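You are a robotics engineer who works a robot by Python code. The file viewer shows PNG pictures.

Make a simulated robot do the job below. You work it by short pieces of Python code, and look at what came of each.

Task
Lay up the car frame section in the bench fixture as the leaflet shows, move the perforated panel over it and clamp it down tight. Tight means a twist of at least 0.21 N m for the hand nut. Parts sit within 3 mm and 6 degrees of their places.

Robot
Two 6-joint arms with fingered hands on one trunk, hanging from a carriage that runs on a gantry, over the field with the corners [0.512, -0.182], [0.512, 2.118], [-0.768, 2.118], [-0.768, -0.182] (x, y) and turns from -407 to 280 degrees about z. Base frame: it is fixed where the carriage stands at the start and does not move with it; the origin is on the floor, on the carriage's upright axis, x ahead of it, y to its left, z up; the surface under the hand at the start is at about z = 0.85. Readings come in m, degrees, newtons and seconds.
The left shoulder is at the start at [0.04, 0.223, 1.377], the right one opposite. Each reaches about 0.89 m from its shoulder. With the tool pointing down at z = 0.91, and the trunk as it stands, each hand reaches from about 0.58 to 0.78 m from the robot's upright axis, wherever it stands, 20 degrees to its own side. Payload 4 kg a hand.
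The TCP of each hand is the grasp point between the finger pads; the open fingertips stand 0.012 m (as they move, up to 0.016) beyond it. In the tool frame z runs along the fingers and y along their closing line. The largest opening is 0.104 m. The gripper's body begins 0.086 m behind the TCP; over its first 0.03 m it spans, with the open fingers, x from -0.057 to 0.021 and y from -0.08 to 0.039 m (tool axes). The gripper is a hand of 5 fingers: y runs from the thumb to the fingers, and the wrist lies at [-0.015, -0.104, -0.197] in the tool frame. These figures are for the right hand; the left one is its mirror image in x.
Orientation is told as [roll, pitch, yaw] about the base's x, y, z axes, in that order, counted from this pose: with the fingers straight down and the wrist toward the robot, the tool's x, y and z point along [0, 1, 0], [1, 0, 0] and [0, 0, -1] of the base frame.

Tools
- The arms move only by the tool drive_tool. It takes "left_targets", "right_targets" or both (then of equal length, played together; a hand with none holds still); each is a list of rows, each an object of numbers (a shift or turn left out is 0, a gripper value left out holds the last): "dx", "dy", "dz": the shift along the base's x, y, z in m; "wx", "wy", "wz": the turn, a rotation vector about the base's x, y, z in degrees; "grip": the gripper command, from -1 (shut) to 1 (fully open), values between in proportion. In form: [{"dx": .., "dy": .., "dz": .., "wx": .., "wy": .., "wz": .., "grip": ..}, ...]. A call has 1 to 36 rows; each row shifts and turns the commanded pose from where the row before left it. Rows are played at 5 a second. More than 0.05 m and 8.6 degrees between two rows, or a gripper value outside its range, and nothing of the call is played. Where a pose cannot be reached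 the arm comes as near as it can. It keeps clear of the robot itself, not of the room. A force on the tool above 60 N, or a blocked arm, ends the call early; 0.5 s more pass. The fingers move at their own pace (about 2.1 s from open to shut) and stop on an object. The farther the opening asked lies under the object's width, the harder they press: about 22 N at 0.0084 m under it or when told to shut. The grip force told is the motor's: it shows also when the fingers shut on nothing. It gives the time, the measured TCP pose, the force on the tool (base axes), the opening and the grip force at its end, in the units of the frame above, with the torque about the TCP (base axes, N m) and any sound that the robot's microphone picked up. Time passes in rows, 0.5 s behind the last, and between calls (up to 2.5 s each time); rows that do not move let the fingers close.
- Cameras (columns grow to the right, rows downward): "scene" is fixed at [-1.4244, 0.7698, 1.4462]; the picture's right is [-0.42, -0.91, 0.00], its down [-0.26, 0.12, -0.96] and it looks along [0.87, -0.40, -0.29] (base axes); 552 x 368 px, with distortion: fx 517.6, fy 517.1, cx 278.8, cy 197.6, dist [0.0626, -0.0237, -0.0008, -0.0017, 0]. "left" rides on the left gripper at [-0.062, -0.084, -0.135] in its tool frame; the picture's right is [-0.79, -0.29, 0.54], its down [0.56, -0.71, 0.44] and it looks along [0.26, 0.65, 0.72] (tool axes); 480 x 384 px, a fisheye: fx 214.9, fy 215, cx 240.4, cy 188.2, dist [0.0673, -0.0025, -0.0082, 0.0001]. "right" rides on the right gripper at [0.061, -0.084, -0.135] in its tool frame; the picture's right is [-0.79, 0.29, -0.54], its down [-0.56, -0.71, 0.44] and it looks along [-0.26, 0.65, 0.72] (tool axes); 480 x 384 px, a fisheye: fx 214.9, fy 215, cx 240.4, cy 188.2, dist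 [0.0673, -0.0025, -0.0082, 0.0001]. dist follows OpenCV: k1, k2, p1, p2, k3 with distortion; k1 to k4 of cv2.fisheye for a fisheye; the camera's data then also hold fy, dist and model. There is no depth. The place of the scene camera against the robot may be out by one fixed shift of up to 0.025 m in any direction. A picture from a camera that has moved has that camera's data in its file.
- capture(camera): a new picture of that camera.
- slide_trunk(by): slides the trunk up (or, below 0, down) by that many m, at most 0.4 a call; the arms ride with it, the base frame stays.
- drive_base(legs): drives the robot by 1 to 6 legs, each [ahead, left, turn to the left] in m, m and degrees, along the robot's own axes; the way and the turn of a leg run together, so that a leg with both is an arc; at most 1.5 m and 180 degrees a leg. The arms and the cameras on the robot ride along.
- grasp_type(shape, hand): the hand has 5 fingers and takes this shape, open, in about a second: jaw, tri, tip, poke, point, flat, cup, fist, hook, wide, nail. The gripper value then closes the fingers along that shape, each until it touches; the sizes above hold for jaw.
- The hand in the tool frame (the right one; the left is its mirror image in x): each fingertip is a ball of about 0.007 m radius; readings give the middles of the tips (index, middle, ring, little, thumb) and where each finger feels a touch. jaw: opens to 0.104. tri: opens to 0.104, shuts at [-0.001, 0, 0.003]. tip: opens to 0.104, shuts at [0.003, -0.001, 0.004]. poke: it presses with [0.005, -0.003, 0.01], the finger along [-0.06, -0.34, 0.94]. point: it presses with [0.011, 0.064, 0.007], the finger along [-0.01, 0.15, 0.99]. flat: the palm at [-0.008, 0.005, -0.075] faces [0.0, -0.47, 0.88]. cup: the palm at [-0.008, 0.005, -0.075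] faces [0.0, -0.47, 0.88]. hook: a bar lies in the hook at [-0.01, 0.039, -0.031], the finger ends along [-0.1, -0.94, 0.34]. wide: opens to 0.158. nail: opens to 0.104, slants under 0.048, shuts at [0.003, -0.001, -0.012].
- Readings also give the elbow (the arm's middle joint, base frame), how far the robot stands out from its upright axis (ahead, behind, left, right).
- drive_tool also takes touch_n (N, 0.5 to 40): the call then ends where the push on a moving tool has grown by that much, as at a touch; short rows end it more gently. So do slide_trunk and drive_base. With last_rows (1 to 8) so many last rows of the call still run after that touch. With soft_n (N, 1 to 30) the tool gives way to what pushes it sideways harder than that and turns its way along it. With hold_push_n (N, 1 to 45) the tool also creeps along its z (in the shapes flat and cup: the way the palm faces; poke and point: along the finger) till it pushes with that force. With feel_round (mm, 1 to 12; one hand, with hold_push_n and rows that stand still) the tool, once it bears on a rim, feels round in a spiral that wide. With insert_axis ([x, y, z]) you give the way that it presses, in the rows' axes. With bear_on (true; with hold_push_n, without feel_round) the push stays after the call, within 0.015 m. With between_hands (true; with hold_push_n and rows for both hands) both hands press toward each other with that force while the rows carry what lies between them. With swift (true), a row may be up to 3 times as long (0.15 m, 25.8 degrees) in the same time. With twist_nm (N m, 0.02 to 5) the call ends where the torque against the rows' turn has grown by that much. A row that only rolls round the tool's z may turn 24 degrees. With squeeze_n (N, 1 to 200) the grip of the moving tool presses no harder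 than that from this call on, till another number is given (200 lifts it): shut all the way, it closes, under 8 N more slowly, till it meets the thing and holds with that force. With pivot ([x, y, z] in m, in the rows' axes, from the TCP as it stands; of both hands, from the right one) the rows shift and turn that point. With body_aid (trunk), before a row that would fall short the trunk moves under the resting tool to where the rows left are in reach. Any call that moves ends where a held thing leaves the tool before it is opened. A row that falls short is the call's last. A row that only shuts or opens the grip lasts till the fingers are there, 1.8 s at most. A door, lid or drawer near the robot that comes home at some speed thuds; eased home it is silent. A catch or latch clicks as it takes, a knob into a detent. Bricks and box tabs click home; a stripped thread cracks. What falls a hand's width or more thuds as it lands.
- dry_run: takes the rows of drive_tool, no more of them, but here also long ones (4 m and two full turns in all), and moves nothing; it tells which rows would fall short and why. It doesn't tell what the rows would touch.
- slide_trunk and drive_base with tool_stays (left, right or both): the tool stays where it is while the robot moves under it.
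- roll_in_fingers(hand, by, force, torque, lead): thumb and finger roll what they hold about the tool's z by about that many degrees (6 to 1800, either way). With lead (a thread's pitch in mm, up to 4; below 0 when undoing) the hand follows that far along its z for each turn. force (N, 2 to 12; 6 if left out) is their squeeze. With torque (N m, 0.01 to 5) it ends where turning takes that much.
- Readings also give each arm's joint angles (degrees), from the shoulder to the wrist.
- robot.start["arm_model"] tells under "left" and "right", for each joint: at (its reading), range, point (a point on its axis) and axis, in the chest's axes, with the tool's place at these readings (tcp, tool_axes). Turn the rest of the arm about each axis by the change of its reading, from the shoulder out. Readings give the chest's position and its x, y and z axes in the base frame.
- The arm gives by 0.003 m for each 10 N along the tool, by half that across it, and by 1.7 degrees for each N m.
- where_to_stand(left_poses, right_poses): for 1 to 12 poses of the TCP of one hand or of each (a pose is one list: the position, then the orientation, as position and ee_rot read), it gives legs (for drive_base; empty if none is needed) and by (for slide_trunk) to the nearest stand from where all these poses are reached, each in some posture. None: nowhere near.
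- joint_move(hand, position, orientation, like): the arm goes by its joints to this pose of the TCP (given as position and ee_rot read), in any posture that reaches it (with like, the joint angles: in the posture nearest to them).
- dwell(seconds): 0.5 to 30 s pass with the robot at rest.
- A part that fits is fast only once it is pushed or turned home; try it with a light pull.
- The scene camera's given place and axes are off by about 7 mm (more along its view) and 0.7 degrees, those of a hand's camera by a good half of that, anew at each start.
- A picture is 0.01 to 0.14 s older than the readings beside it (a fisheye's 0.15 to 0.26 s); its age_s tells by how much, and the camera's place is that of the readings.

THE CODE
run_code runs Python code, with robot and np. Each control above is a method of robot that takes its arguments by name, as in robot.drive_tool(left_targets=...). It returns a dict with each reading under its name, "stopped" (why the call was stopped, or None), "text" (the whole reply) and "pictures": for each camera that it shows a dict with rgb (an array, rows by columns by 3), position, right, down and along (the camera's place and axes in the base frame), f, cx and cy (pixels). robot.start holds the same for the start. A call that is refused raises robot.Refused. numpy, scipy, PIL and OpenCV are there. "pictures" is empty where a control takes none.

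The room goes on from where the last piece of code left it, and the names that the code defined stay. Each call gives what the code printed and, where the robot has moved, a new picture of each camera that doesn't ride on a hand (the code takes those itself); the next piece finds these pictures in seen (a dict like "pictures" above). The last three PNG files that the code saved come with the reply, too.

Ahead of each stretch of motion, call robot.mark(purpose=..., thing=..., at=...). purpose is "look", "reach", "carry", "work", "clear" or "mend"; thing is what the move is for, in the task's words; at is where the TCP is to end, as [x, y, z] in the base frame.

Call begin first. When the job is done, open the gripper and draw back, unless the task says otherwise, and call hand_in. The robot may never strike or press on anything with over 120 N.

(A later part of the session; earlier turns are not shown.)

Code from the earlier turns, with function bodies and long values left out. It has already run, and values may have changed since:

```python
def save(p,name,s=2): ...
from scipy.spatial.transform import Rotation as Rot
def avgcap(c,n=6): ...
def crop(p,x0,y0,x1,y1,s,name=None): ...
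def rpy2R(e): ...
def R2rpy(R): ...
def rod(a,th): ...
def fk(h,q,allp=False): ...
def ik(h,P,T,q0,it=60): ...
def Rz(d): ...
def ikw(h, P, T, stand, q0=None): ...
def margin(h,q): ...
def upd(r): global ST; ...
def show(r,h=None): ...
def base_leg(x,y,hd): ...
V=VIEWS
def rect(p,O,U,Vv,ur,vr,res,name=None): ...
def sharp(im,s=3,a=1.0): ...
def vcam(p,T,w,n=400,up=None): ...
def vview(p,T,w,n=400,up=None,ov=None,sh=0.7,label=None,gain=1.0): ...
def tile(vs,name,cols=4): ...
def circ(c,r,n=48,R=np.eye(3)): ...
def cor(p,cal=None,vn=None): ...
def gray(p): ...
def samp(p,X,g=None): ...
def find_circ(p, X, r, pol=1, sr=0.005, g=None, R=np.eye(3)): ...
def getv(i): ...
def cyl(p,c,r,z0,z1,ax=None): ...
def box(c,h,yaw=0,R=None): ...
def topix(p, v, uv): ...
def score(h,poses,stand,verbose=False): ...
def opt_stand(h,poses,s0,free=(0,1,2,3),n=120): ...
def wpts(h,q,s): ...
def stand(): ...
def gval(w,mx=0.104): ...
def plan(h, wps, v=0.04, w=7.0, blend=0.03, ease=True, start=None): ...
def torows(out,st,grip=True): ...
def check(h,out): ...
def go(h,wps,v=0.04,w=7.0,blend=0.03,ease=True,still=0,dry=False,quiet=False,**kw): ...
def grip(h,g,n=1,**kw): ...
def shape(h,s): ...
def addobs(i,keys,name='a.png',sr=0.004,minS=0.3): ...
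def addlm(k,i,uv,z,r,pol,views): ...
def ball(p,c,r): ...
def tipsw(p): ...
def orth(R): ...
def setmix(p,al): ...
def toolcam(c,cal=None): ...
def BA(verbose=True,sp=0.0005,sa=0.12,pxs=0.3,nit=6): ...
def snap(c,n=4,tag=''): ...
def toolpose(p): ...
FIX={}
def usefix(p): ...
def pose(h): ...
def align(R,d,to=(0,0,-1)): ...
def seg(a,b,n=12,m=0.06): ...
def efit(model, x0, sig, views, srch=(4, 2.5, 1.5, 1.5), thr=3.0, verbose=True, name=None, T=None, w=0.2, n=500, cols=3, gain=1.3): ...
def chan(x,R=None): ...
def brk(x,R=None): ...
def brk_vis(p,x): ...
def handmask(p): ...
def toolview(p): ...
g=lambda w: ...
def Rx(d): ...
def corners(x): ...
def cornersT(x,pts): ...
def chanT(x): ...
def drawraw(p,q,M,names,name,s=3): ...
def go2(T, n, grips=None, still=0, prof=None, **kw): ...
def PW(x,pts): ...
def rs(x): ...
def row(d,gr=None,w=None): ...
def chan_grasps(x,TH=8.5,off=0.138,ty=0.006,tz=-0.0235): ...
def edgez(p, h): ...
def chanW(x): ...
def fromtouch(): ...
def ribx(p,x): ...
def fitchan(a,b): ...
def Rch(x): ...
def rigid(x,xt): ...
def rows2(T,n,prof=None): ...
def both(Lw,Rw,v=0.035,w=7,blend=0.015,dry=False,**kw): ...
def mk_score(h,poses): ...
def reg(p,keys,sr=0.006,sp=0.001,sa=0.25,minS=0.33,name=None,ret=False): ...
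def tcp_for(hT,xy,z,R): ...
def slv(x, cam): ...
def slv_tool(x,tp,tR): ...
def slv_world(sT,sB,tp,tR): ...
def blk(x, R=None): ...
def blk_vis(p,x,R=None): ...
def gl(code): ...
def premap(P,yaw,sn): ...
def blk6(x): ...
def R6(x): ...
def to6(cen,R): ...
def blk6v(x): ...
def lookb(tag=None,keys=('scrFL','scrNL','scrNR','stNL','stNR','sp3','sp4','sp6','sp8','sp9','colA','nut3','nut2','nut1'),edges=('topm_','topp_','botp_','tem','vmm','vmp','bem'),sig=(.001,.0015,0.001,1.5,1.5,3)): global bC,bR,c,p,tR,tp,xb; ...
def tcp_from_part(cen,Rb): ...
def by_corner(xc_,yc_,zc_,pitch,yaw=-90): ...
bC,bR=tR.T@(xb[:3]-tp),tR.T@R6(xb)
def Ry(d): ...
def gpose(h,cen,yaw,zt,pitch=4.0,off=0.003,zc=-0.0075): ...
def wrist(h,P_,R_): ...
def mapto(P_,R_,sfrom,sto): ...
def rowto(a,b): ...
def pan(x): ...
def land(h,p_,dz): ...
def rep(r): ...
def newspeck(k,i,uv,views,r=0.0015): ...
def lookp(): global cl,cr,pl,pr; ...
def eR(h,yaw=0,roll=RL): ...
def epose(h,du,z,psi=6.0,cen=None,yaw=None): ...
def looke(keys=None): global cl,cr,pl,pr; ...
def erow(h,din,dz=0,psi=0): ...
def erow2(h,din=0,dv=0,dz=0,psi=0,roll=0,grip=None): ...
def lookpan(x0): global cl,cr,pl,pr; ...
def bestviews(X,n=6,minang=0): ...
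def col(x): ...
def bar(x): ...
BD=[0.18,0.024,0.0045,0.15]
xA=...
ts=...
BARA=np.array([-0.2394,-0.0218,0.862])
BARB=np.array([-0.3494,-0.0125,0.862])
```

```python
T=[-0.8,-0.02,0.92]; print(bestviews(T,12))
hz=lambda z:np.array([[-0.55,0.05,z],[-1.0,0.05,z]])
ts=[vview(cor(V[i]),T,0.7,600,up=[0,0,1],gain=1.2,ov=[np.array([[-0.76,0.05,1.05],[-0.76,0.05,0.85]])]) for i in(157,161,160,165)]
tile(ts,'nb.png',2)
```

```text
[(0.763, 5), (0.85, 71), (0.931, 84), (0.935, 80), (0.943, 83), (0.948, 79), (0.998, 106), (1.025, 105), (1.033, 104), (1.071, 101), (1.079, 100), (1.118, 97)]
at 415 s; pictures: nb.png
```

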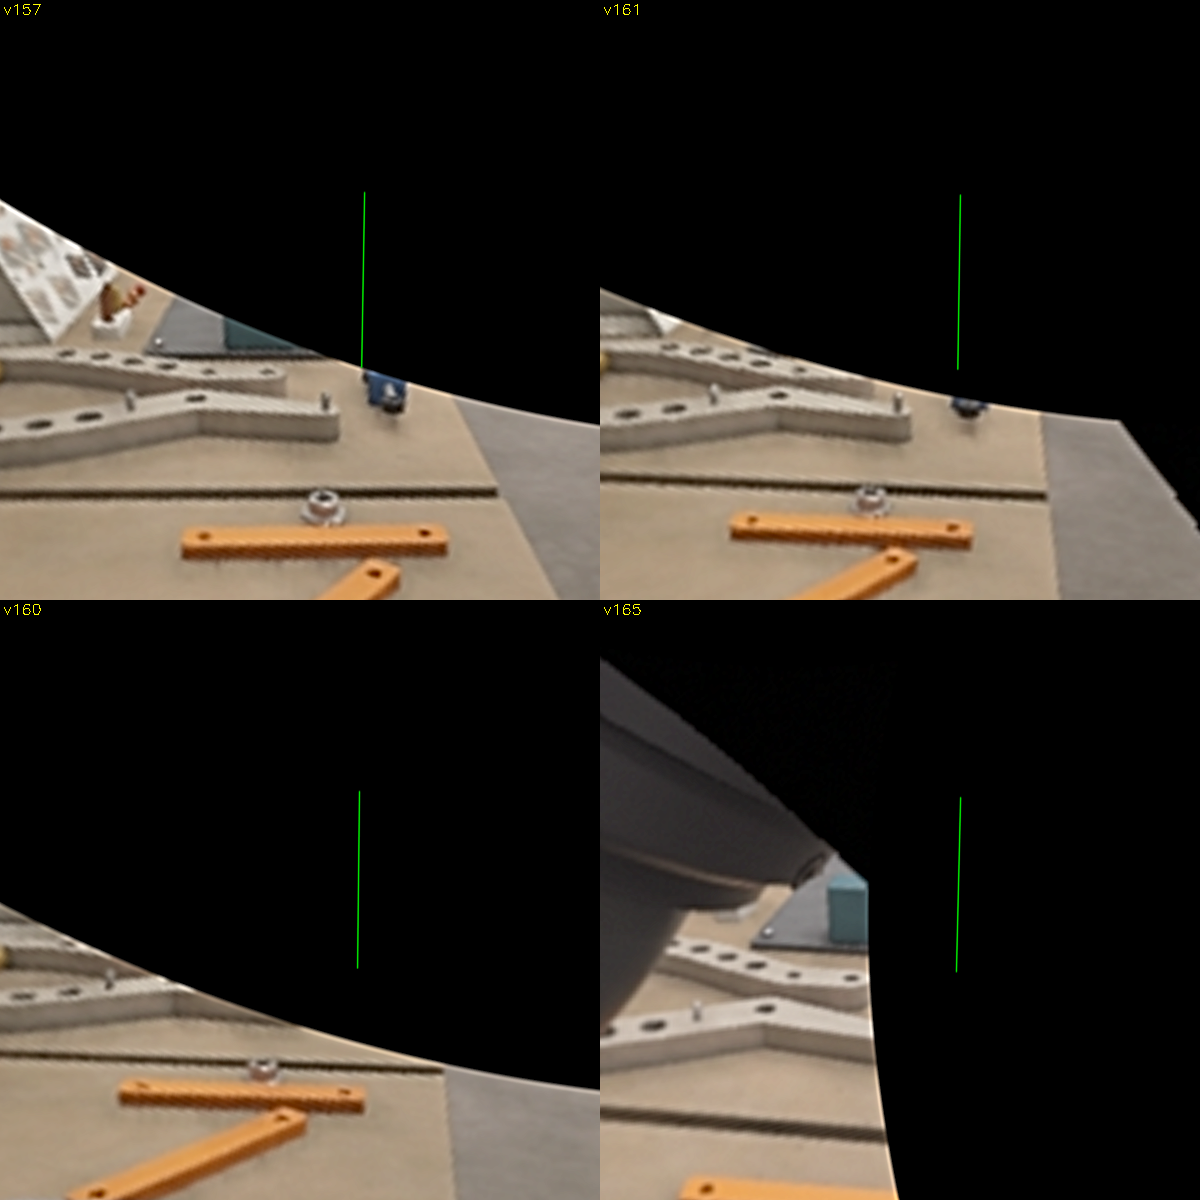

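```python
robot.mark(purpose='reach',thing='clamp bar',at=[-0.2394,-0.0218,0.863])
SC=[-0.40,0.54,-100]
r=upd(robot.drive_base(legs=[base_leg(*SC)])); show(r,'left')
FIX.pop('left',None); FIX.pop('right',None)
RB=rpy2R([0,0,-126.9]); hB=[0.0005,0,0]
Pg=tcp_for(hB,BARA[:2],0.863,RB)
r=go('left',[(Pg+[0,0,0.11],RB,gval(0.044)),(Pg+[0,0,0.028],RB,gval(0.042))],v=0.04,blend=0.02,still=3); print(r['left_fingertips'])
pl=snap('left'); reg(pl,['barA1','barA2','barB1','barB2','nut1','nut2','nut3','sq1','sq2','sq3','sq5'],name='reg.png'); usefix(pl); cl=cor(pl); save(pl,'l.png')
xA2=efit(bar,xA[:6],[.002,.002,0,1,0,0],[(cl,['Sp','Sm','hp','hm'])],srch=(2,1.5,1),name='fit.png',w=0.22,n=800)
```

```text
stopped: None; time_s: 418.4; robot x, y, heading: [-0.3948, 0.543, -100.2]; chest position: [-0.3945, 0.5415, 1.5421]; left_position: [-0.0744, 0.1334, 1.0703]; left_ee_rot: [0.2, -0.2, -116.2]; left_force: [0.6, 0.1, -0.4]; left_wrist_torque: [0.01, -0.02, -0.02]; left_finger_gap: 0.0391; left_grip_force: 0.1; left_joint angles: [-33.3, 47.9, 0.0, 122.6, 31.8, -44.1, 11.4]
check: rows 10 margin 23 err 0.0000 maxx 0.06 elbow z 1.20 wrist 45 [ 15.   4.   0.  61.  28. -45. -41.]
stopped: None; time_s: 421.2; robot x, y, heading: [-0.3952, 0.5431, -100.3]; chest position: [-0.3948, 0.5416, 1.5421]; left_position: [-0.2418, -0.0232, 0.8909]; left_ee_rot: [0.1, -0.1, -127.0]; left_force: [0.1, -0.2, 0.4]; left_wrist_torque: [0.01, -0.01, -0.02]; left_finger_gap: 0.0419; left_grip_force: 0.1; left_joint angles: [14.9, 3.5, 0.0, 60.7, 27.5, -44.6, -41.1]
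  + left_mean force [0.06, 0.08, -0.55]
  + right_mean force [0.14, -0.28, -0.21]
  + left joints allow a turn about the tool's z of [40.0, -110.0]
[[-0.0077, 0.0285, 0.0044], [0.0101, 0.0283, 0.0039], [0.0259, -0.0072, -0.0555], [0.0425, -0.0094, -0.062], [-0.0002, -0.029, 0.0031]]
reg 166 [ 1.03  1.24  0.51 -0.01 -0.31  0.47] {'barA2': 0.2, 'barB1': 0.8, 'barB2': 0.2, 'sq3': 0.2, 'sq5': 0.9}
true pose [-0.2415 -0.0215  0.8914] [   0.4464    0.122  -126.5463] read [-0.2418, -0.0232, 0.8909] [0.1, -0.1, -127.0]
fit [ -0.2389  -0.0214   0.8617 143.3397   0.       0.    ] n 68 med px 0.10
at 421 s; pictures: scene, reg.png, l.png, fit.png
```

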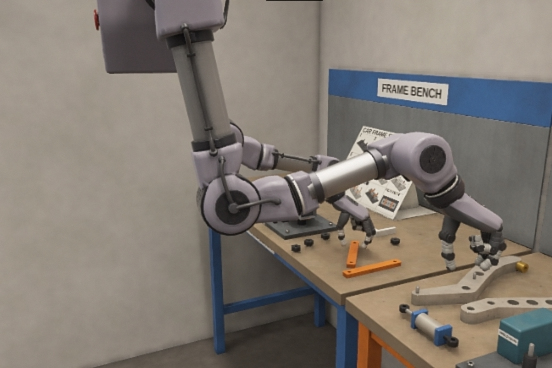

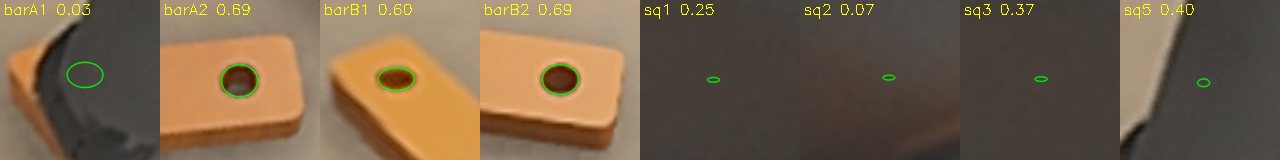

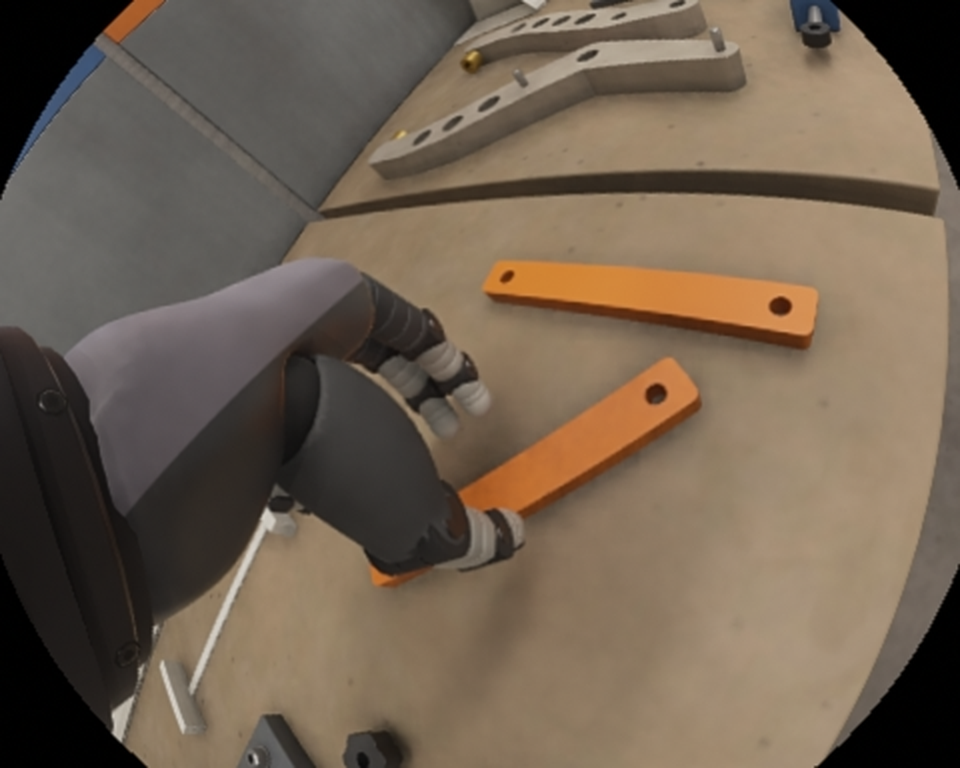

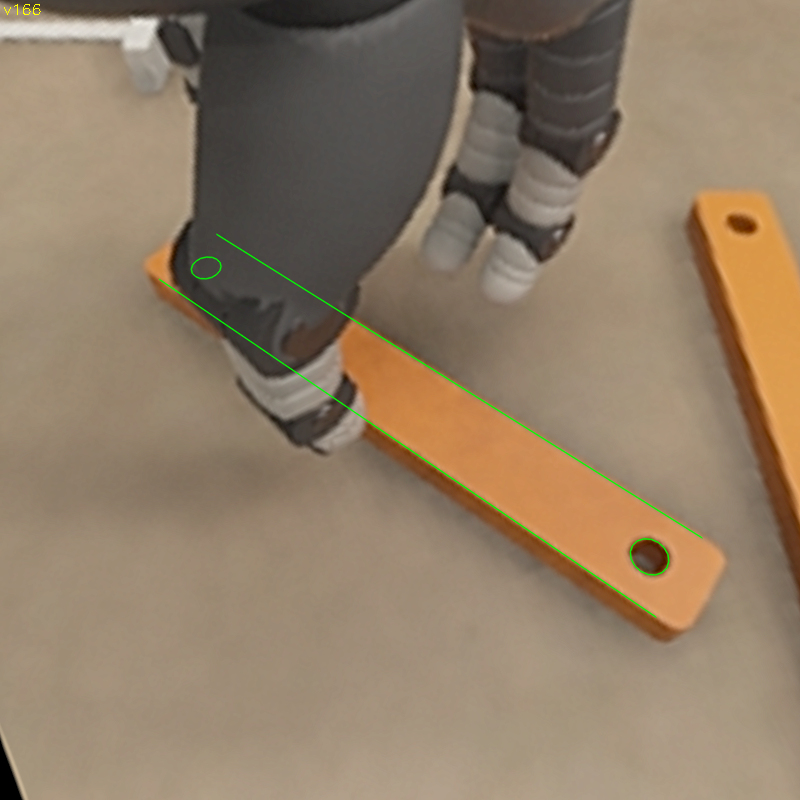

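```python
reg(pl,['barA2','barB1','barB2','scrNR','nut2']); usefix(pl); cl=cor(pl)
xA2=efit(bar,xA[:6],[.002,.002,0,1,0,0],[(cl,['Sp','Sm','hp','Ep'])],srch=(2,1.5,1))
RB=rpy2R([0,0,xA2[3]-270]); Pg=tcp_for(hB,xA2[:2],0.8628,RB)
r=go('left',[(Pg+[0,0,0.016],RB,None),(Pg,RB,None)],v=0.007,blend=0.004,still=1,touch_n=4); rep(r)
r=grip('left',-1,n=4,squeeze_n=200); rep(r)
pl=snap('left'); reg(pl,['barB1','barB2','scrNR','nut2']); usefix(pl); cl=cor(pl)
xA3=efit(bar,xA2[:6],[.002,.002,0.0005,1,1,0.5],[(cl,['Sp','Sm','hp','Ep'])],srch=(2,1.5,1),name='fit.png',w=0.22,n=800)
```

```text
reg 166 [ 0.3   0.34 -0.77  0.05 -0.07  0.08] {'barA2': 0.1, 'barB1': 0.1, 'barB2': 0.0}
true pose [-0.2422 -0.0224  0.8902] [   0.2168    0.027  -126.9393] read [-0.2418, -0.0232, 0.8909] [0.1, -0.1, -127.0]
fit [ -0.2393  -0.0217   0.8617 143.0475   0.       0.    ] n 66 med px 0.01
check: rows 6 margin 26 err 0.0000 maxx -0.17 elbow z 1.22 wrist 39 [ 18.   4.   0.  51.  31. -39. -46.]
stopped: None; time_s: 422.8; robot x, y, heading: [-0.3952, 0.5431, -100.3]; chest position: [-0.3948, 0.5416, 1.5421]; left_position: [-0.2384, -0.0204, 0.8626]; left_ee_rot: [-0.3, -0.1, -127.0]; left_force: [-1.3, 0.9, 0.5]; left_wrist_torque: [-0.02, -0.02, -0.03]; left_finger_gap: 0.0419; left_grip_force: 0.1; left_joint angles: [17.6, 4.0, 0.0, 51.9, 32.1, -39.7, -46.2]
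  + left joints allow a turn about the tool's z of [30.0, -100.0]
left F [-1.3, 0.9, 0.5] tips [[-8, 28, 4], [10, 28, 4], [26, -7, -56], [42, -9, -62], [0, -29, 3]] touch []
    touch z world [] tip z [0.8583, 0.8587, 0.918, 0.9244, 0.8595]
right F [-0.1, -1.1, -0.2] tips [[8, 28, 4], [-10, 27, 3], [-26, -7, -56], [-42, -10, -62], [0, -29, 3]] touch []
    touch z world [] tip z [1.0654, 1.0661, 1.1255, 1.1316, 1.0668]
stopped: None; time_s: 424.9; robot x, y, heading: [-0.3952, 0.5431, -100.3]; chest position: [-0.3948, 0.5416, 1.5421]; left_position: [-0.2386, -0.0204, 0.8625]; left_ee_rot: [-0.3, -0.1, -127.0]; left_force: [-0.7, 0.6, -0.5]; left_wrist_torque: [0.03, 0.0, 0.04]; left_finger_gap: 0.0158; left_grip_force: 22.0; left_joint angles: [17.6, 4.0, 0.0, 51.9, 32.0, -39.7, -46.2]
  + left_mean force [-0.35, -0.23, 0.05]
  + left_touch [[-0.0073, 0.0119, 0.0041], [0.0094, 0.0124, 0.0032], None, None, [0.0012, -0.0123, 0.0032]]
  + right_mean force [-0.08, -0.03, -0.04]
  + left joints allow a turn about the tool's z of [30.0, -100.0]
tips [[-0.0069, 0.016, 0.0035], [0.0094, 0.0157, 0.0044], [0.0266, -0.0071, -0.0626], [0.0419, -0.0084, -0.0683], [0.0019, -0.0164, 0.0026]]
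left F [-0.35, -0.23, 0.05] tips [[-7, 16, 4], [9, 16, 4], [27, -7, -63], [42, -8, -68], [2, -16, 3]] touch [[-7.3, 11.9, 4.1], [9.4, 12.4, 3.2], None, None, [1.2, -12.3, 3.2]]
    touch z world [0.8585, 0.8593, None, None, 0.8593] tip z [0.8591, 0.8581, 0.9249, 0.9306, 0.8599]
right F [-0.08, -0.03, -0.04] tips [[8, 28, 4], [-10, 27, 3], [-26, -7, -56], [-42, -10, -62], [0, -29, 3]] touch []
    touch z world [] tip z [1.0654, 1.066, 1.1255, 1.1316, 1.0669]
reg 167 [-0.31  0.23  0.76  0.04  0.08  0.07] {'barB1': 0.1, 'barB2': 0.1}
true pose [-0.2393 -0.0202  0.8637] [  -0.3819   -0.122  -126.916 ] read [-0.2386, -0.0204, 0.8625] [-0.3, -0.1, -127.0]
fit [ -0.2382  -0.0206   0.8616 142.9463  -0.1097  -0.4774] n 65 med px 0.07
at 425 s; pictures: scene, fit.png
```

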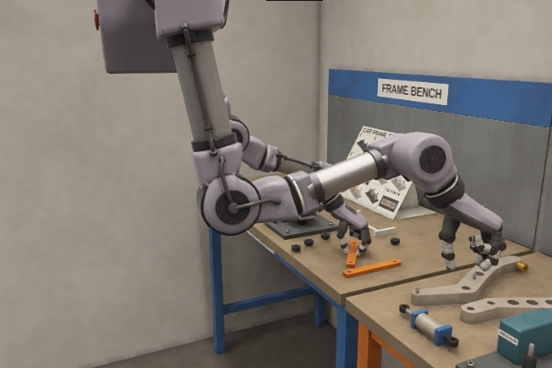

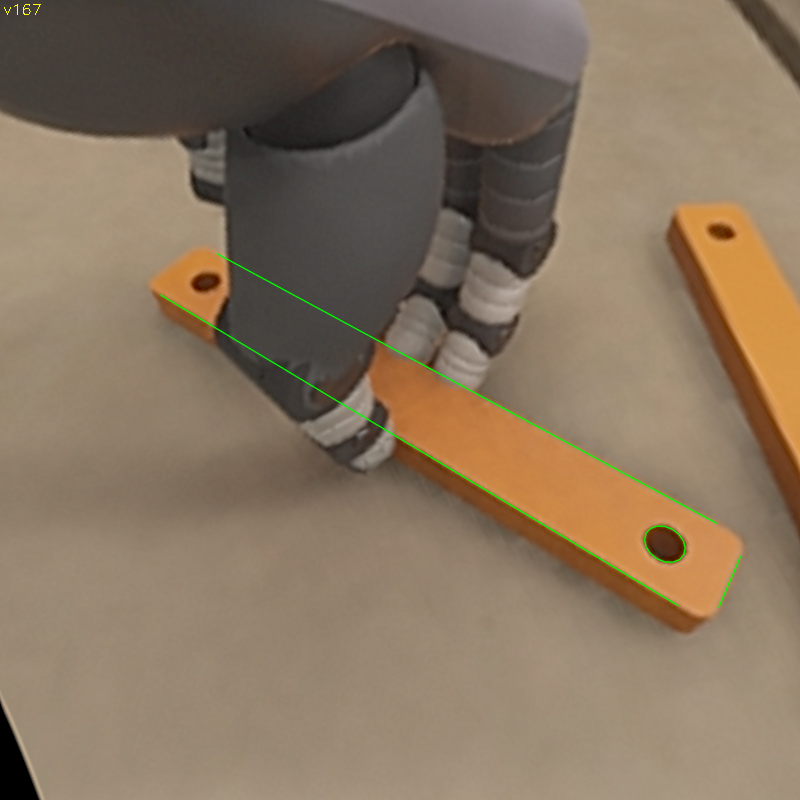

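```python
robot.mark(purpose='carry',thing='clamp bar',at=[0.2559,0.0027,0.959])
def barInTool(c,x,h='left',sig=(.002,.002,0.001,1.5,2,1.5),name='fit.png',w=0.24):
    y=efit(bar,x[:6],list(sig),[(c,['Sp','Sm','hp','hm','Ep','Em'])],srch=(2.5,1.5,1),name=name,w=w,n=800)
    P,R=pose(h); Rb=Rz(y[3])@Rot.from_euler('xy',[y[4],y[5]],degrees=True).as_matrix()
    return y,R.T@(y[:3]-P),R.T@Rb
def barPred(h='left'):
    P,R=pose(h); Rb=R@bR; e=Rot.from_matrix(Rb).as_euler('xyz',degrees=True); return np.r_[P+R@bT,e[2],e[0],e[1]]
xA3,bT,bR=barInTool(cl,xA3,sig=(.002,.002,0.0002,1,0.2,0.2),name=None); print(bT)
P0,R0_=pose('left')
r=go('left',[(P0+[0,0,0.015],None,None)],v=0.007); rep(r)
ok=r['stopped'] is None and r['left_finger_gap']>0.013 and r['left_force'][2]<-0.8
print(ok)
if ok:
    SD=[0.385,0.555,-135,1.542]
    P_,y_=premap([0.2559,0.0027,1.035],-180,SD); print(P_,y_)
    r=go('left',[(P0+[0,0,0.08],None,None),(P_,y_,None)],v=0.03,w=5,blend=0.02,still=2); rep(r)
pl=snap('left'); reg(pl,['barB1','barB2','scrNR','nut2','nut1','nut3']); usefix(pl); cl=cor(pl); print(barPred())
y,bT2,bR2=barInTool(cl,barPred()); print(bT2)
```

```text
fit [ -0.2381  -0.0206   0.8619 142.9634  -0.1377  -0.3787] n 87 med px 0.04
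[ 0.0012 -0.0004  0.0018]
check: rows 4 margin 27 err 0.0000 maxx -0.16 elbow z 1.22 wrist 40 [ 16.   4.   0.  57.  30. -43. -43.]
stopped: None; time_s: 426.0; robot x, y, heading: [-0.3952, 0.5431, -100.3]; chest position: [-0.3948, 0.5418, 1.5421]; left_position: [-0.2383, -0.0206, 0.8798]; left_ee_rot: [-0.3, -0.1, -127.0]; left_force: [0.6, 0.2, -2.9]; left_wrist_torque: [0.02, 0.03, 0.01]; left_finger_gap: 0.0159; left_grip_force: 21.3; left_joint angles: [15.8, 4.0, 0.0, 57.4, 29.9, -42.7, -43.3]
  + left_touch [[-0.0077, 0.0108, 0.003], [0.0098, 0.0123, 0.0037], None, None, [0.0011, -0.0132, 0.0035]]
  + left joints allow a turn about the tool's z of [30.0, -100.0]
left F [0.6, 0.2, -2.9] tips [[-7, 16, 4], [9, 16, 4], [27, -5, -65], [43, -6, -70], [2, -16, 3]] touch [[-7.7, 10.8, 3.0], [9.8, 12.3, 3.7], None, None, [1.1, -13.2, 3.5]]
    touch z world [0.8769, 0.8761, None, None, 0.8763] tip z [0.8764, 0.8754, 0.945, 0.9492, 0.8772]
right F [-0.9, 0.9, 0.6] tips [[8, 28, 4], [-10, 27, 3], [-26, -7, -56], [-42, -10, -62], [0, -29, 3]] touch []
    touch z world [] tip z [1.0654, 1.066, 1.1255, 1.1316, 1.0669]
True
[-0.1861  0.0144  1.035 ] -145.25359802133016
check: rows 7 margin 27 err 0.0000 maxx -0.09 elbow z 1.21 wrist 46 [  6.  18.   0.  97.  43. -75. -43.]
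stopped: None; time_s: 427.9; robot x, y, heading: [-0.3952, 0.5431, -100.3]; chest position: [-0.3948, 0.5418, 1.5421]; left_position: [-0.1884, 0.0161, 1.0339]; left_ee_rot: [0.3, 0.2, -145.0]; left_force: [-0.1, 0.2, -3.7]; left_wrist_torque: [0.04, 0.0, -0.01]; left_finger_gap: 0.0155; left_grip_force: 21.8; left_joint angles: [5.5, 17.7, 0.0, 97.3, 42.7, -74.8, -43.2]
  + left_mean force [0.03, 0.16, -3.38]
  + left_touch [[-0.0068, 0.0111, 0.0042], [0.0095, 0.0116, 0.0036], None, None, [0.0011, -0.013, 0.0029]]
  + right_mean force [-0.22, -0.15, 0.03]
  + left joints allow a turn about the tool's z of [70.0, -180.0]
left F [0.03, 0.16, -3.38] tips [[-7, 16, 4], [9, 16, 4], [27, -5, -65], [43, -6, -70], [2, -16, 3]] touch [[-6.8, 11.1, 4.2], [9.5, 11.6, 3.6], None, None, [1.1, -13.0, 2.9]]
    touch z world [1.0296, 1.0303, None, None, 1.0311] tip z [1.0303, 1.0295, 1.0994, 1.1037, 1.0314]
right F [-0.22, -0.15, 0.03] tips [[8, 28, 4], [-10, 27, 3], [-26, -7, -56], [-42, -10, -62], [0, -29, 3]] touch []
    touch z world [] tip z [1.0653, 1.0659, 1.1254, 1.1315, 1.0668]
reg 168 [-0.32 -0.25 -0.34 -0.04 -0.08  0.05] {'barB1': 0.1, 'barB2': 0.1, 'nut2': 0.1, 'nut1': 0.1, 'nut3': 0.1}
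true pose [-0.1894  0.0155  1.0332] [   0.4215    0.2319 -144.9752] read [-0.1884, 0.0161, 1.0339] [0.3, 0.2, -145.0]
[ -0.1883   0.0147   1.0314 124.9033  -0.4933   0.424 ]
fit [ -0.188    0.0147   1.0312 124.4738  -1.249    1.0134] n 82 med px 0.09
[ 0.0014 -0.0006  0.002 ]
at 428 s; pictures: scene, fit.png
```

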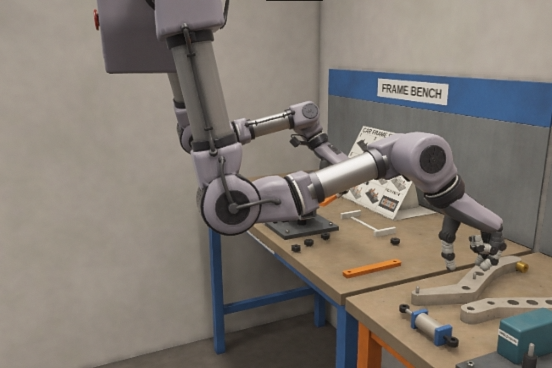

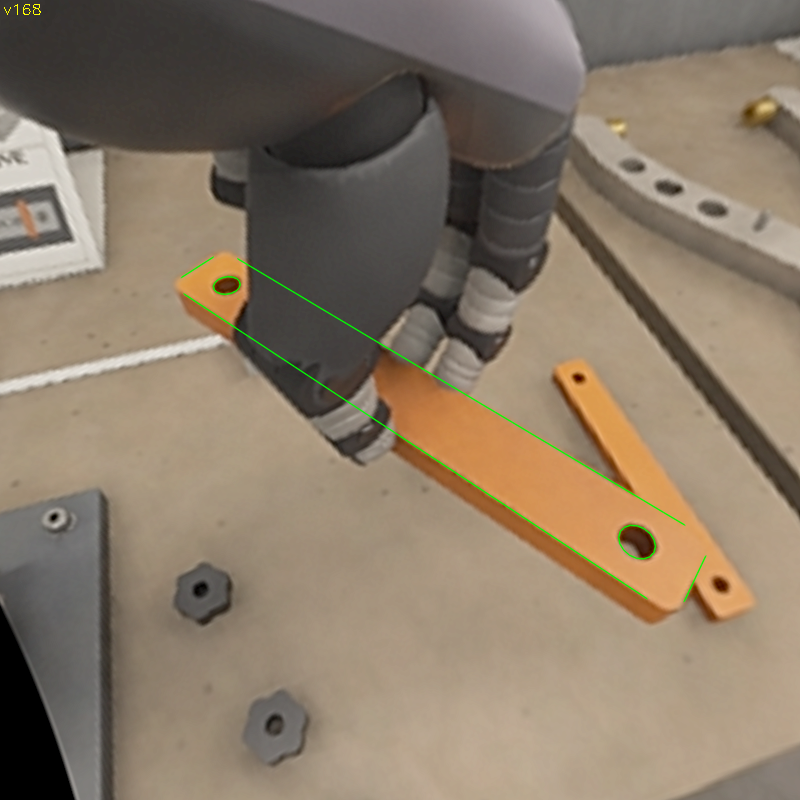

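```python
bT,bR=bT2,bR2
r=upd(robot.drive_base(legs=[base_leg(*SD[:3])])); show(r,'left'); FIX.pop('left',None)
def bar_target(cx,cy,ztop,yaw=90,roll=0,pitch=0):
    Rb=Rz(yaw)@Rot.from_euler('xy',[roll,pitch],degrees=True).as_matrix(); R=Rb@bR.T; return np.array([cx,cy,ztop])-R@bT,R
Ph,RP=bar_target(0.2559,0.0027,0.9875); print(Ph,R2rpy(RP))
r=go('left',[(Ph+[0,0,0.033],RP,None),(Ph,RP,None)],v=0.018,blend=0.006,still=2); rep(r)
pl=snap('left'); save(pl,'l.png')
reg(pl,['scrFR','scrNR','scrFL','scrNL','stNR','sp3','sp4','sp6','sp8','sp9','nut1','nut2','nut3'],name='reg.png'); usefix(pl); cl=cor(pl); print(barPred())
y,bT,bR=barInTool(cl,barPred()); print(bT); M=bar(y); print(M['hp'][:-1].mean(0),M['hm'][:-1].mean(0))
```

```text
stopped: None; time_s: 432.2; robot x, y, heading: [0.3711, 0.5647, -134.5]; chest position: [0.3715, 0.5673, 1.542]; left_position: [0.2475, 0.015, 1.0346]; left_ee_rot: [0.2, 0.4, -179.4]; left_force: [1.0, 0.2, -3.4]; left_wrist_torque: [0.04, -0.03, 0.06]; left_finger_gap: 0.0152; left_grip_force: 21.4; left_joint angles: [5.5, 17.7, 0.0, 97.2, 42.7, -74.8, -43.2]
  + left_touch [[-0.0072, 0.0128, 0.0031], [0.0102, 0.0119, 0.0046], None, None, [0.0007, -0.0125, 0.003]]
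[0.2553 0.0041 0.9895] [  -0.6038   -1.0074 -179.4531]
check: rows 4 margin 41 err 0.0000 maxx 0.54 elbow z 1.22 wrist 68 [  6.  19.   0.  88.  47. -68. -50.]
stopped: None; time_s: 433.5; robot x, y, heading: [0.3714, 0.5646, -134.5]; chest position: [0.3719, 0.5672, 1.542]; left_position: [0.2554, 0.0048, 0.9882]; left_ee_rot: [-0.5, -1.1, -179.4]; left_force: [-0.3, -0.1, -3.4]; left_wrist_torque: [0.01, 0.02, -0.03]; left_finger_gap: 0.0151; left_grip_force: 21.7; left_joint angles: [6.5, 18.3, 0.0, 87.3, 47.0, -68.2, -50.1]
  + left_mean force [0.0, 0.09, -4.0]
  + left_touch [[-0.0075, 0.0114, 0.0044], [0.01, 0.0122, 0.0037], None, None, [-0.0004, -0.0127, 0.0026]]
  + right_mean force [-0.1, -0.05, -0.17]
  + left joints allow a turn about the tool's z of [120.0, -210.0]
left F [0.0, 0.09, -4.0] tips [[-7, 16, 4], [9, 16, 4], [27, -5, -65], [43, -6, -70], [0, -18, 3]] touch [[-7.5, 11.4, 4.4], [10.0, 12.2, 3.7], None, None, [-0.4, -12.7, 2.6]]
    touch z world [0.9841, 0.9846, None, None, 0.9854] tip z [0.9851, 0.984, 1.0532, 1.0573, 0.9848]
right F [-0.1, -0.05, -0.17] tips [[8, 28, 4], [-10, 27, 3], [-26, -7, -56], [-42, -10, -62], [0, -29, 3]] touch []
    touch z world [] tip z [1.0648, 1.0654, 1.1249, 1.131, 1.0663]
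reg 169 [-0.07  0.35  0.19 -0.07 -0.05 -0.09] {'scrFL': 0.1, 'scrNL': 0.1, 'stNR': 0.1, 'nut2': 0.0, 'nut3': 0.0}
true pose [0.2541 0.005  0.9878] [  -0.3612   -1.0418 -179.4319] read [0.2554, 0.0048, 0.9882] [-0.5, -1.1, -179.4]
[ 0.2547  0.0036  0.9858 90.0256  0.0321  0.2429]
fit [ 0.2543  0.0038  0.9853 90.64   -0.8774  0.2101] n 85 med px 0.10
[ 0.0013 -0.0003  0.0025]
[0.2534 0.0788 0.9851] [ 0.2551 -0.0712  0.9856]
at 434 s; pictures: scene, l.png, reg.png, fit.png
```

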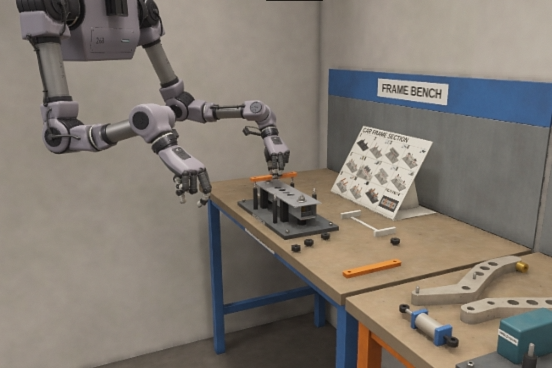

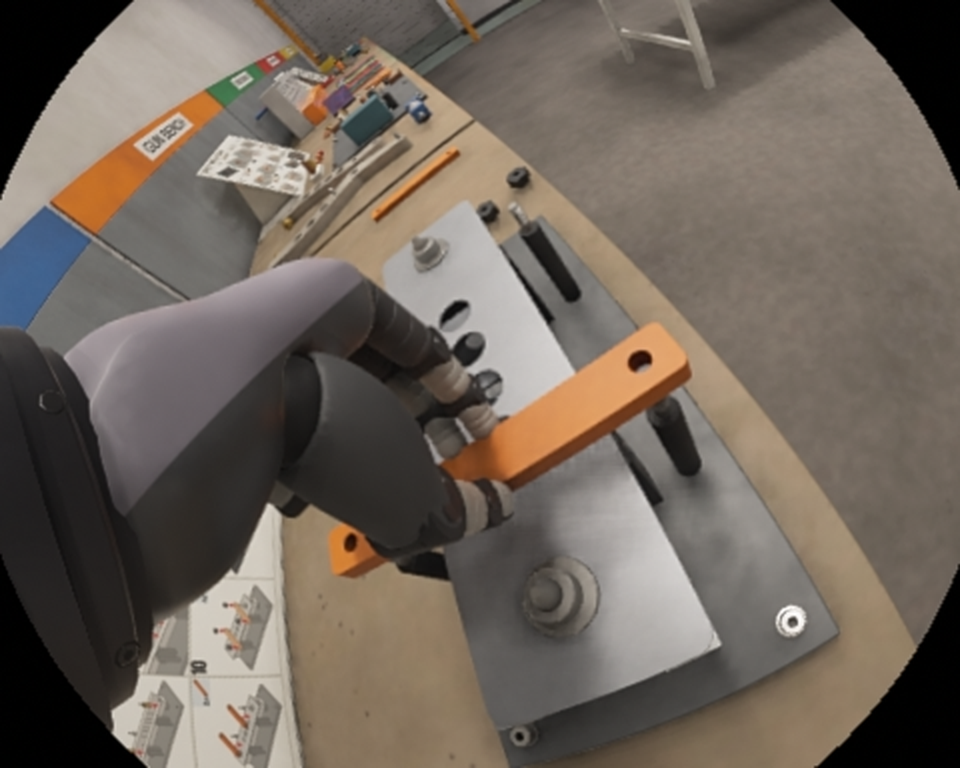

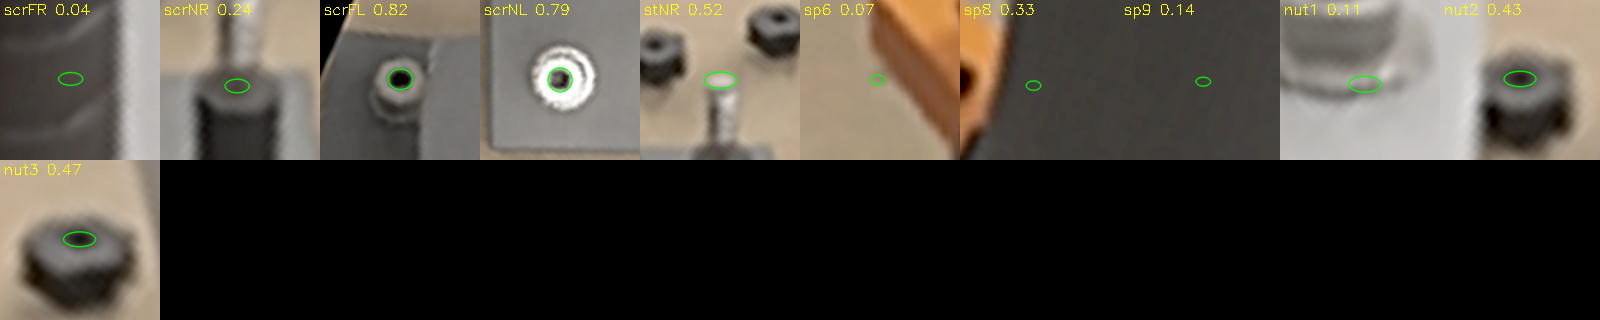

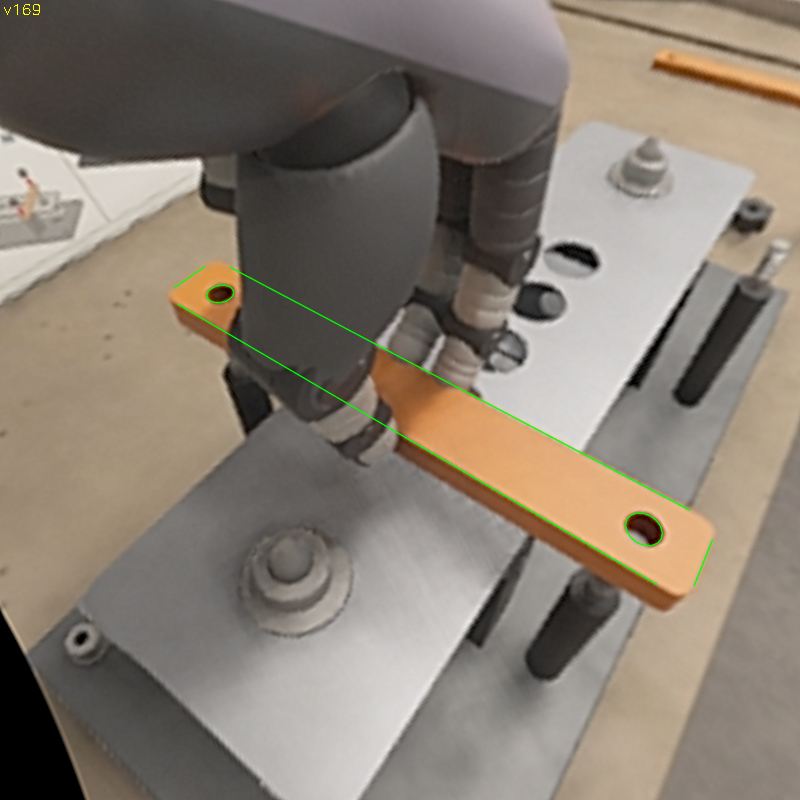

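```python
def studfit(xy,ids,name=None):
    cams=[cor(V[i]) for i in ids]
    def model(x):
        M={}
        for j,c in enumerate(cams):
            c0=np.array([x[0],x[1],0.]); d=c0-c['position']; d[2]=0; d/=np.linalg.norm(d); n=np.array([-d[1],d[0],0])
            for s in(1,-1):
                M['s%d%d'%(j,s)]=seg(c0+s*x[2]*n+[0,0,0.953],c0+s*x[2]*n+[0,0,0.967],8,0.0)
                M['p%d%d'%(j,s)]=seg(c0+s*x[3]*n+[0,0,0.925],c0+s*x[3]*n+[0,0,0.944],8,0.0)
        return M
    vs=[(c,['s%d%d'%(j,s) for s in(1,-1)]+['p%d%d'%(j,s) for s in(1,-1)]) for j,c in enumerate(cams)]
    return efit(model,[*xy,0.0039,0.0078],[.001,.001,.0005,.0005],vs,srch=(1.5,1,1),name=name,T=[*xy,0.95],w=0.06,n=240,cols=7)
sNL=studfit((0.2559,0.0779),[145,147,149,153,155,160,161,146,156,165],'a.png')
sFL=studfit((0.2559,-0.0724),[149,153,155,150,154,156,157,164,165],'b.png')
sNR=studfit((0.0865,0.0779),[146,148,150,154,156,157,160,161,169,164],'c.png')
sFR=studfit((0.0865,-0.0724),[150,154,156,149,153,155,157,158,159,160,164,165],'d.png')
```

```text
fit [0.2557 0.0778 0.0031 0.0079] n 264 med px 0.18
fit [ 0.256  -0.0724  0.0026  0.0076] n 279 med px 0.19
fit [0.0859 0.0777 0.0036 0.0078] n 297 med px 0.14
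fit [ 0.0864 -0.0725  0.0031  0.0076] n 364 med px 0.21
at 434 s; pictures: b.png, c.png, d.png
```

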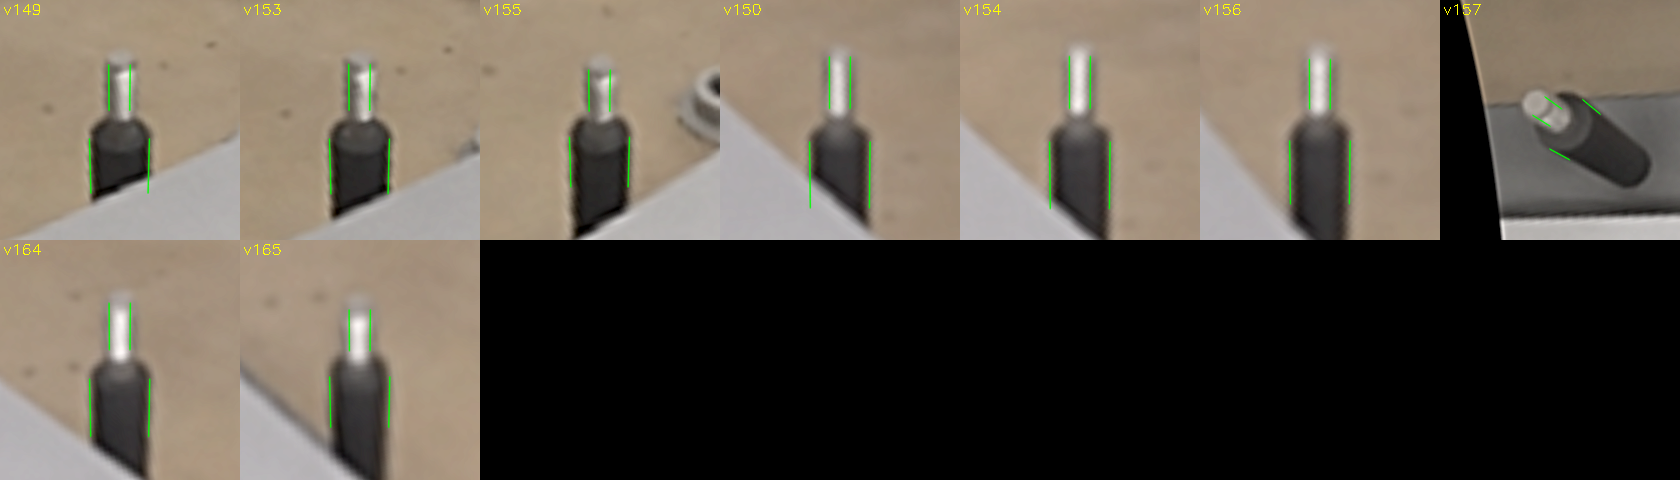

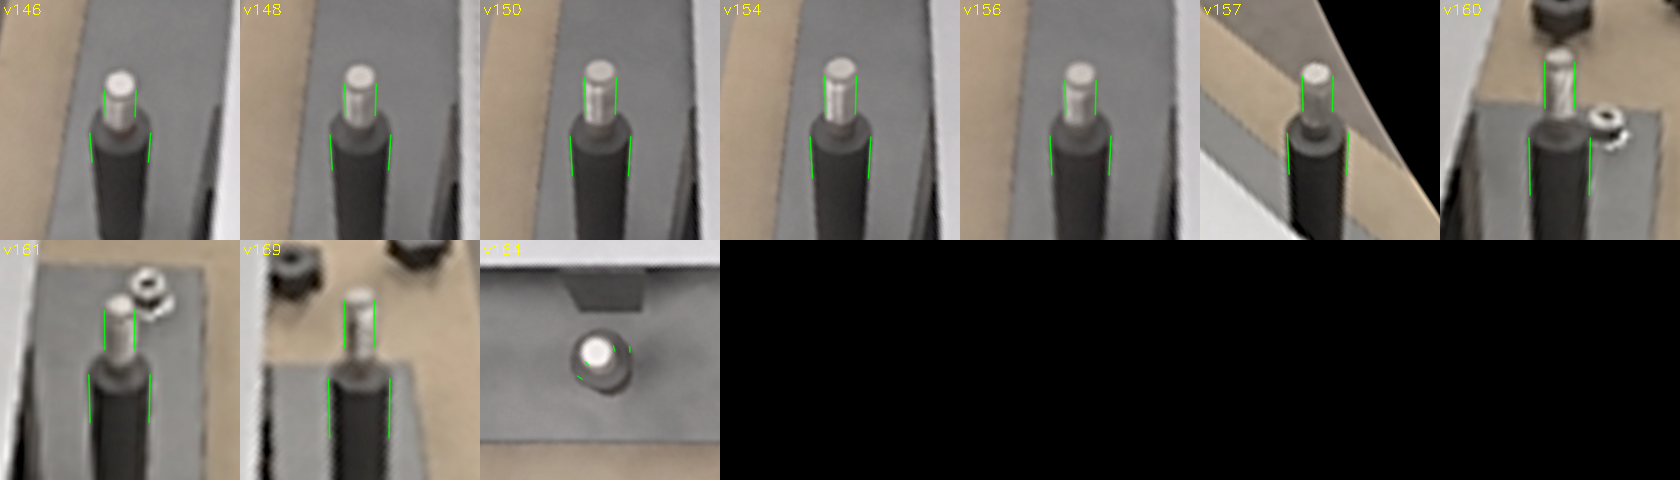

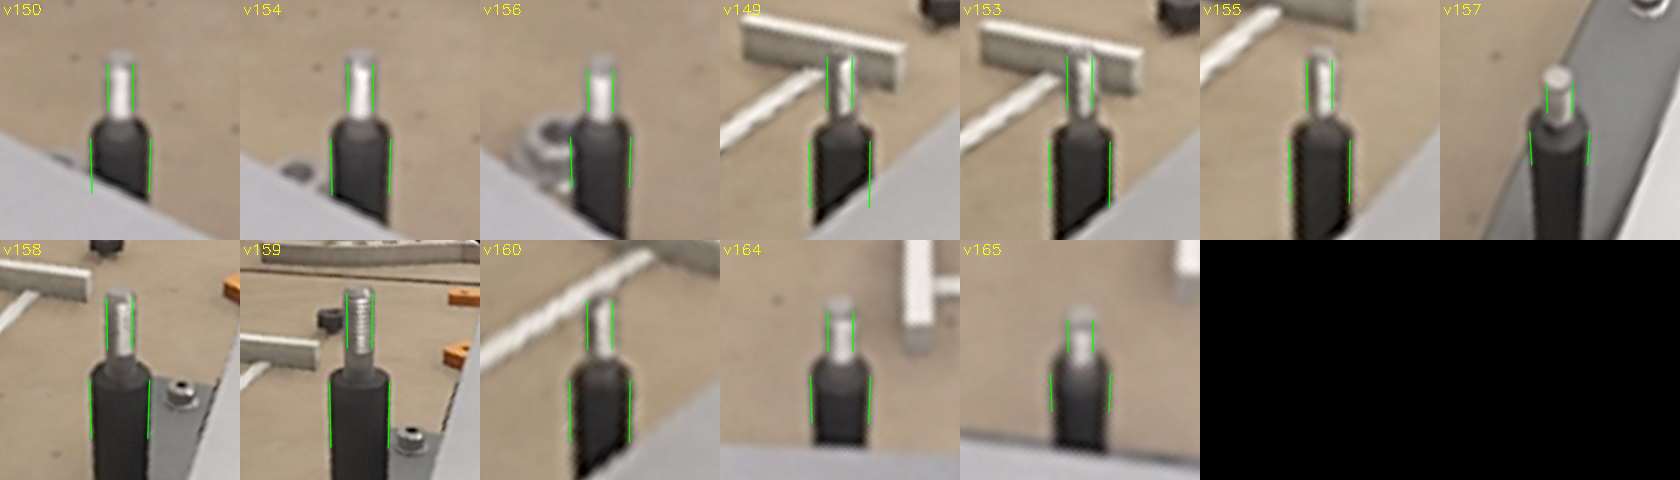

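```python
STUD=dict(NL=np.array([0.2558,0.0778]),FL=np.array([0.2560,-0.0724]),NR=np.array([0.0861,0.0777]),FR=np.array([0.0863,-0.0724]))
def post_ov(c):
    o=[]
    for k,s in STUD.items(): o+=cyl(c,s,0.008,0.868,0.9455)
    return o
def lookbar(side,keys,x0=None):
    global pl,cl,bT,bR,yb
    pl=snap('left'); reg(pl,keys); usefix(pl); cl=cor(pl)
    yb,bT,bR=barInTool(cl,barPred() if x0 is None else x0,name=None); M=bar(yb)
    Rb=Rz(yb[3])@Rot.from_euler('xy',yb[4:6],degrees=True).as_matrix()
    hp=M['hp'][:-1].mean(0)-Rb[:,2]*0.012; hm=M['hm'][:-1].mean(0)-Rb[:,2]*0.012
    print('hole bottoms minus studs mm: near',((hp[:2]-STUD['N'+side])*1000).round(2),'z',hp[2].round(4),' far',((hm[:2]-STUD['F'+side])*1000).round(2),'z',hm[2].round(4))
    tile([vview(cl,[*STUD['N'+side],0.96],0.1,600,ov=post_ov(cl)+[M['hp'],M['Sp'],M['Sm'],M['Ep']]),vview(cl,[*STUD['F'+side],0.96],0.1,600,ov=post_ov(cl)+[M['hm'],M['Sp'],M['Sm'],M['Em']])],'fit.png',2)
    return hp,hm
KB=['scrFL','scrNL','stNR','nut2','nut3']
Ph,RP=bar_target(0.2559,0.0027,0.9838,yaw=90.05,roll=-0.4); print(Ph-pose('left')[0],R2rpy(RP))
r=go('left',[(Ph,RP,None)],v=0.005,w=1,still=2)
hp,hm=lookbar('L',KB)
```

```text
[ 0.0016 -0.0011 -0.0015] [ -0.5708  -1.5195 179.9819]
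check: rows 1 margin 42 err 0.0000 maxx 0.53 elbow z 1.22 wrist 68 [  6.  19.   0.  87.  48. -68. -51.]
stopped: None; time_s: 434.3; robot x, y, heading: [0.3714, 0.5646, -134.5]; chest position: [0.3719, 0.5672, 1.542]; left_position: [0.2574, 0.0029, 0.9872]; left_ee_rot: [-0.8, -1.5, -179.9]; left_force: [-0.2, 0.5, -3.6]; left_wrist_torque: [-0.01, -0.03, 0.05]; left_finger_gap: 0.0151; left_grip_force: 22.6; left_joint angles: [6.6, 18.9, 0.0, 86.6, 48.4, -68.0, -51.2]
  + left_mean force [0.13, -0.13, -3.94]
  + left_touch [[-0.0066, 0.0124, 0.0044], [0.0098, 0.0122, 0.004], None, None, [-0.0003, -0.0117, 0.0028]]
  + right_mean force [-0.18, 0.46, 0.12]
  + left joints allow a turn about the tool's z of [110.0, -210.0]
reg 170 [-0.51  0.05  0.15 -0.18  0.03 -0.05] {'scrFL': 0.0, 'scrNL': 0.1, 'stNR': 0.2, 'nut2': 0.2, 'nut3': 0.0}
true pose [0.2558 0.0043 0.9869] [  -0.5938   -1.505  -179.9378] read [0.2574, 0.0029, 0.9872] [-0.8, -1.5, -179.9]
fit [ 0.256   0.0031  0.9844 90.1605 -0.3828 -0.0552] n 84 med px 0.10
hole bottoms minus studs mm: near [0.06 0.29] z 0.9724  far [0.28 0.49] z 0.9723
at 434 s; pictures: scene, fit.png
```

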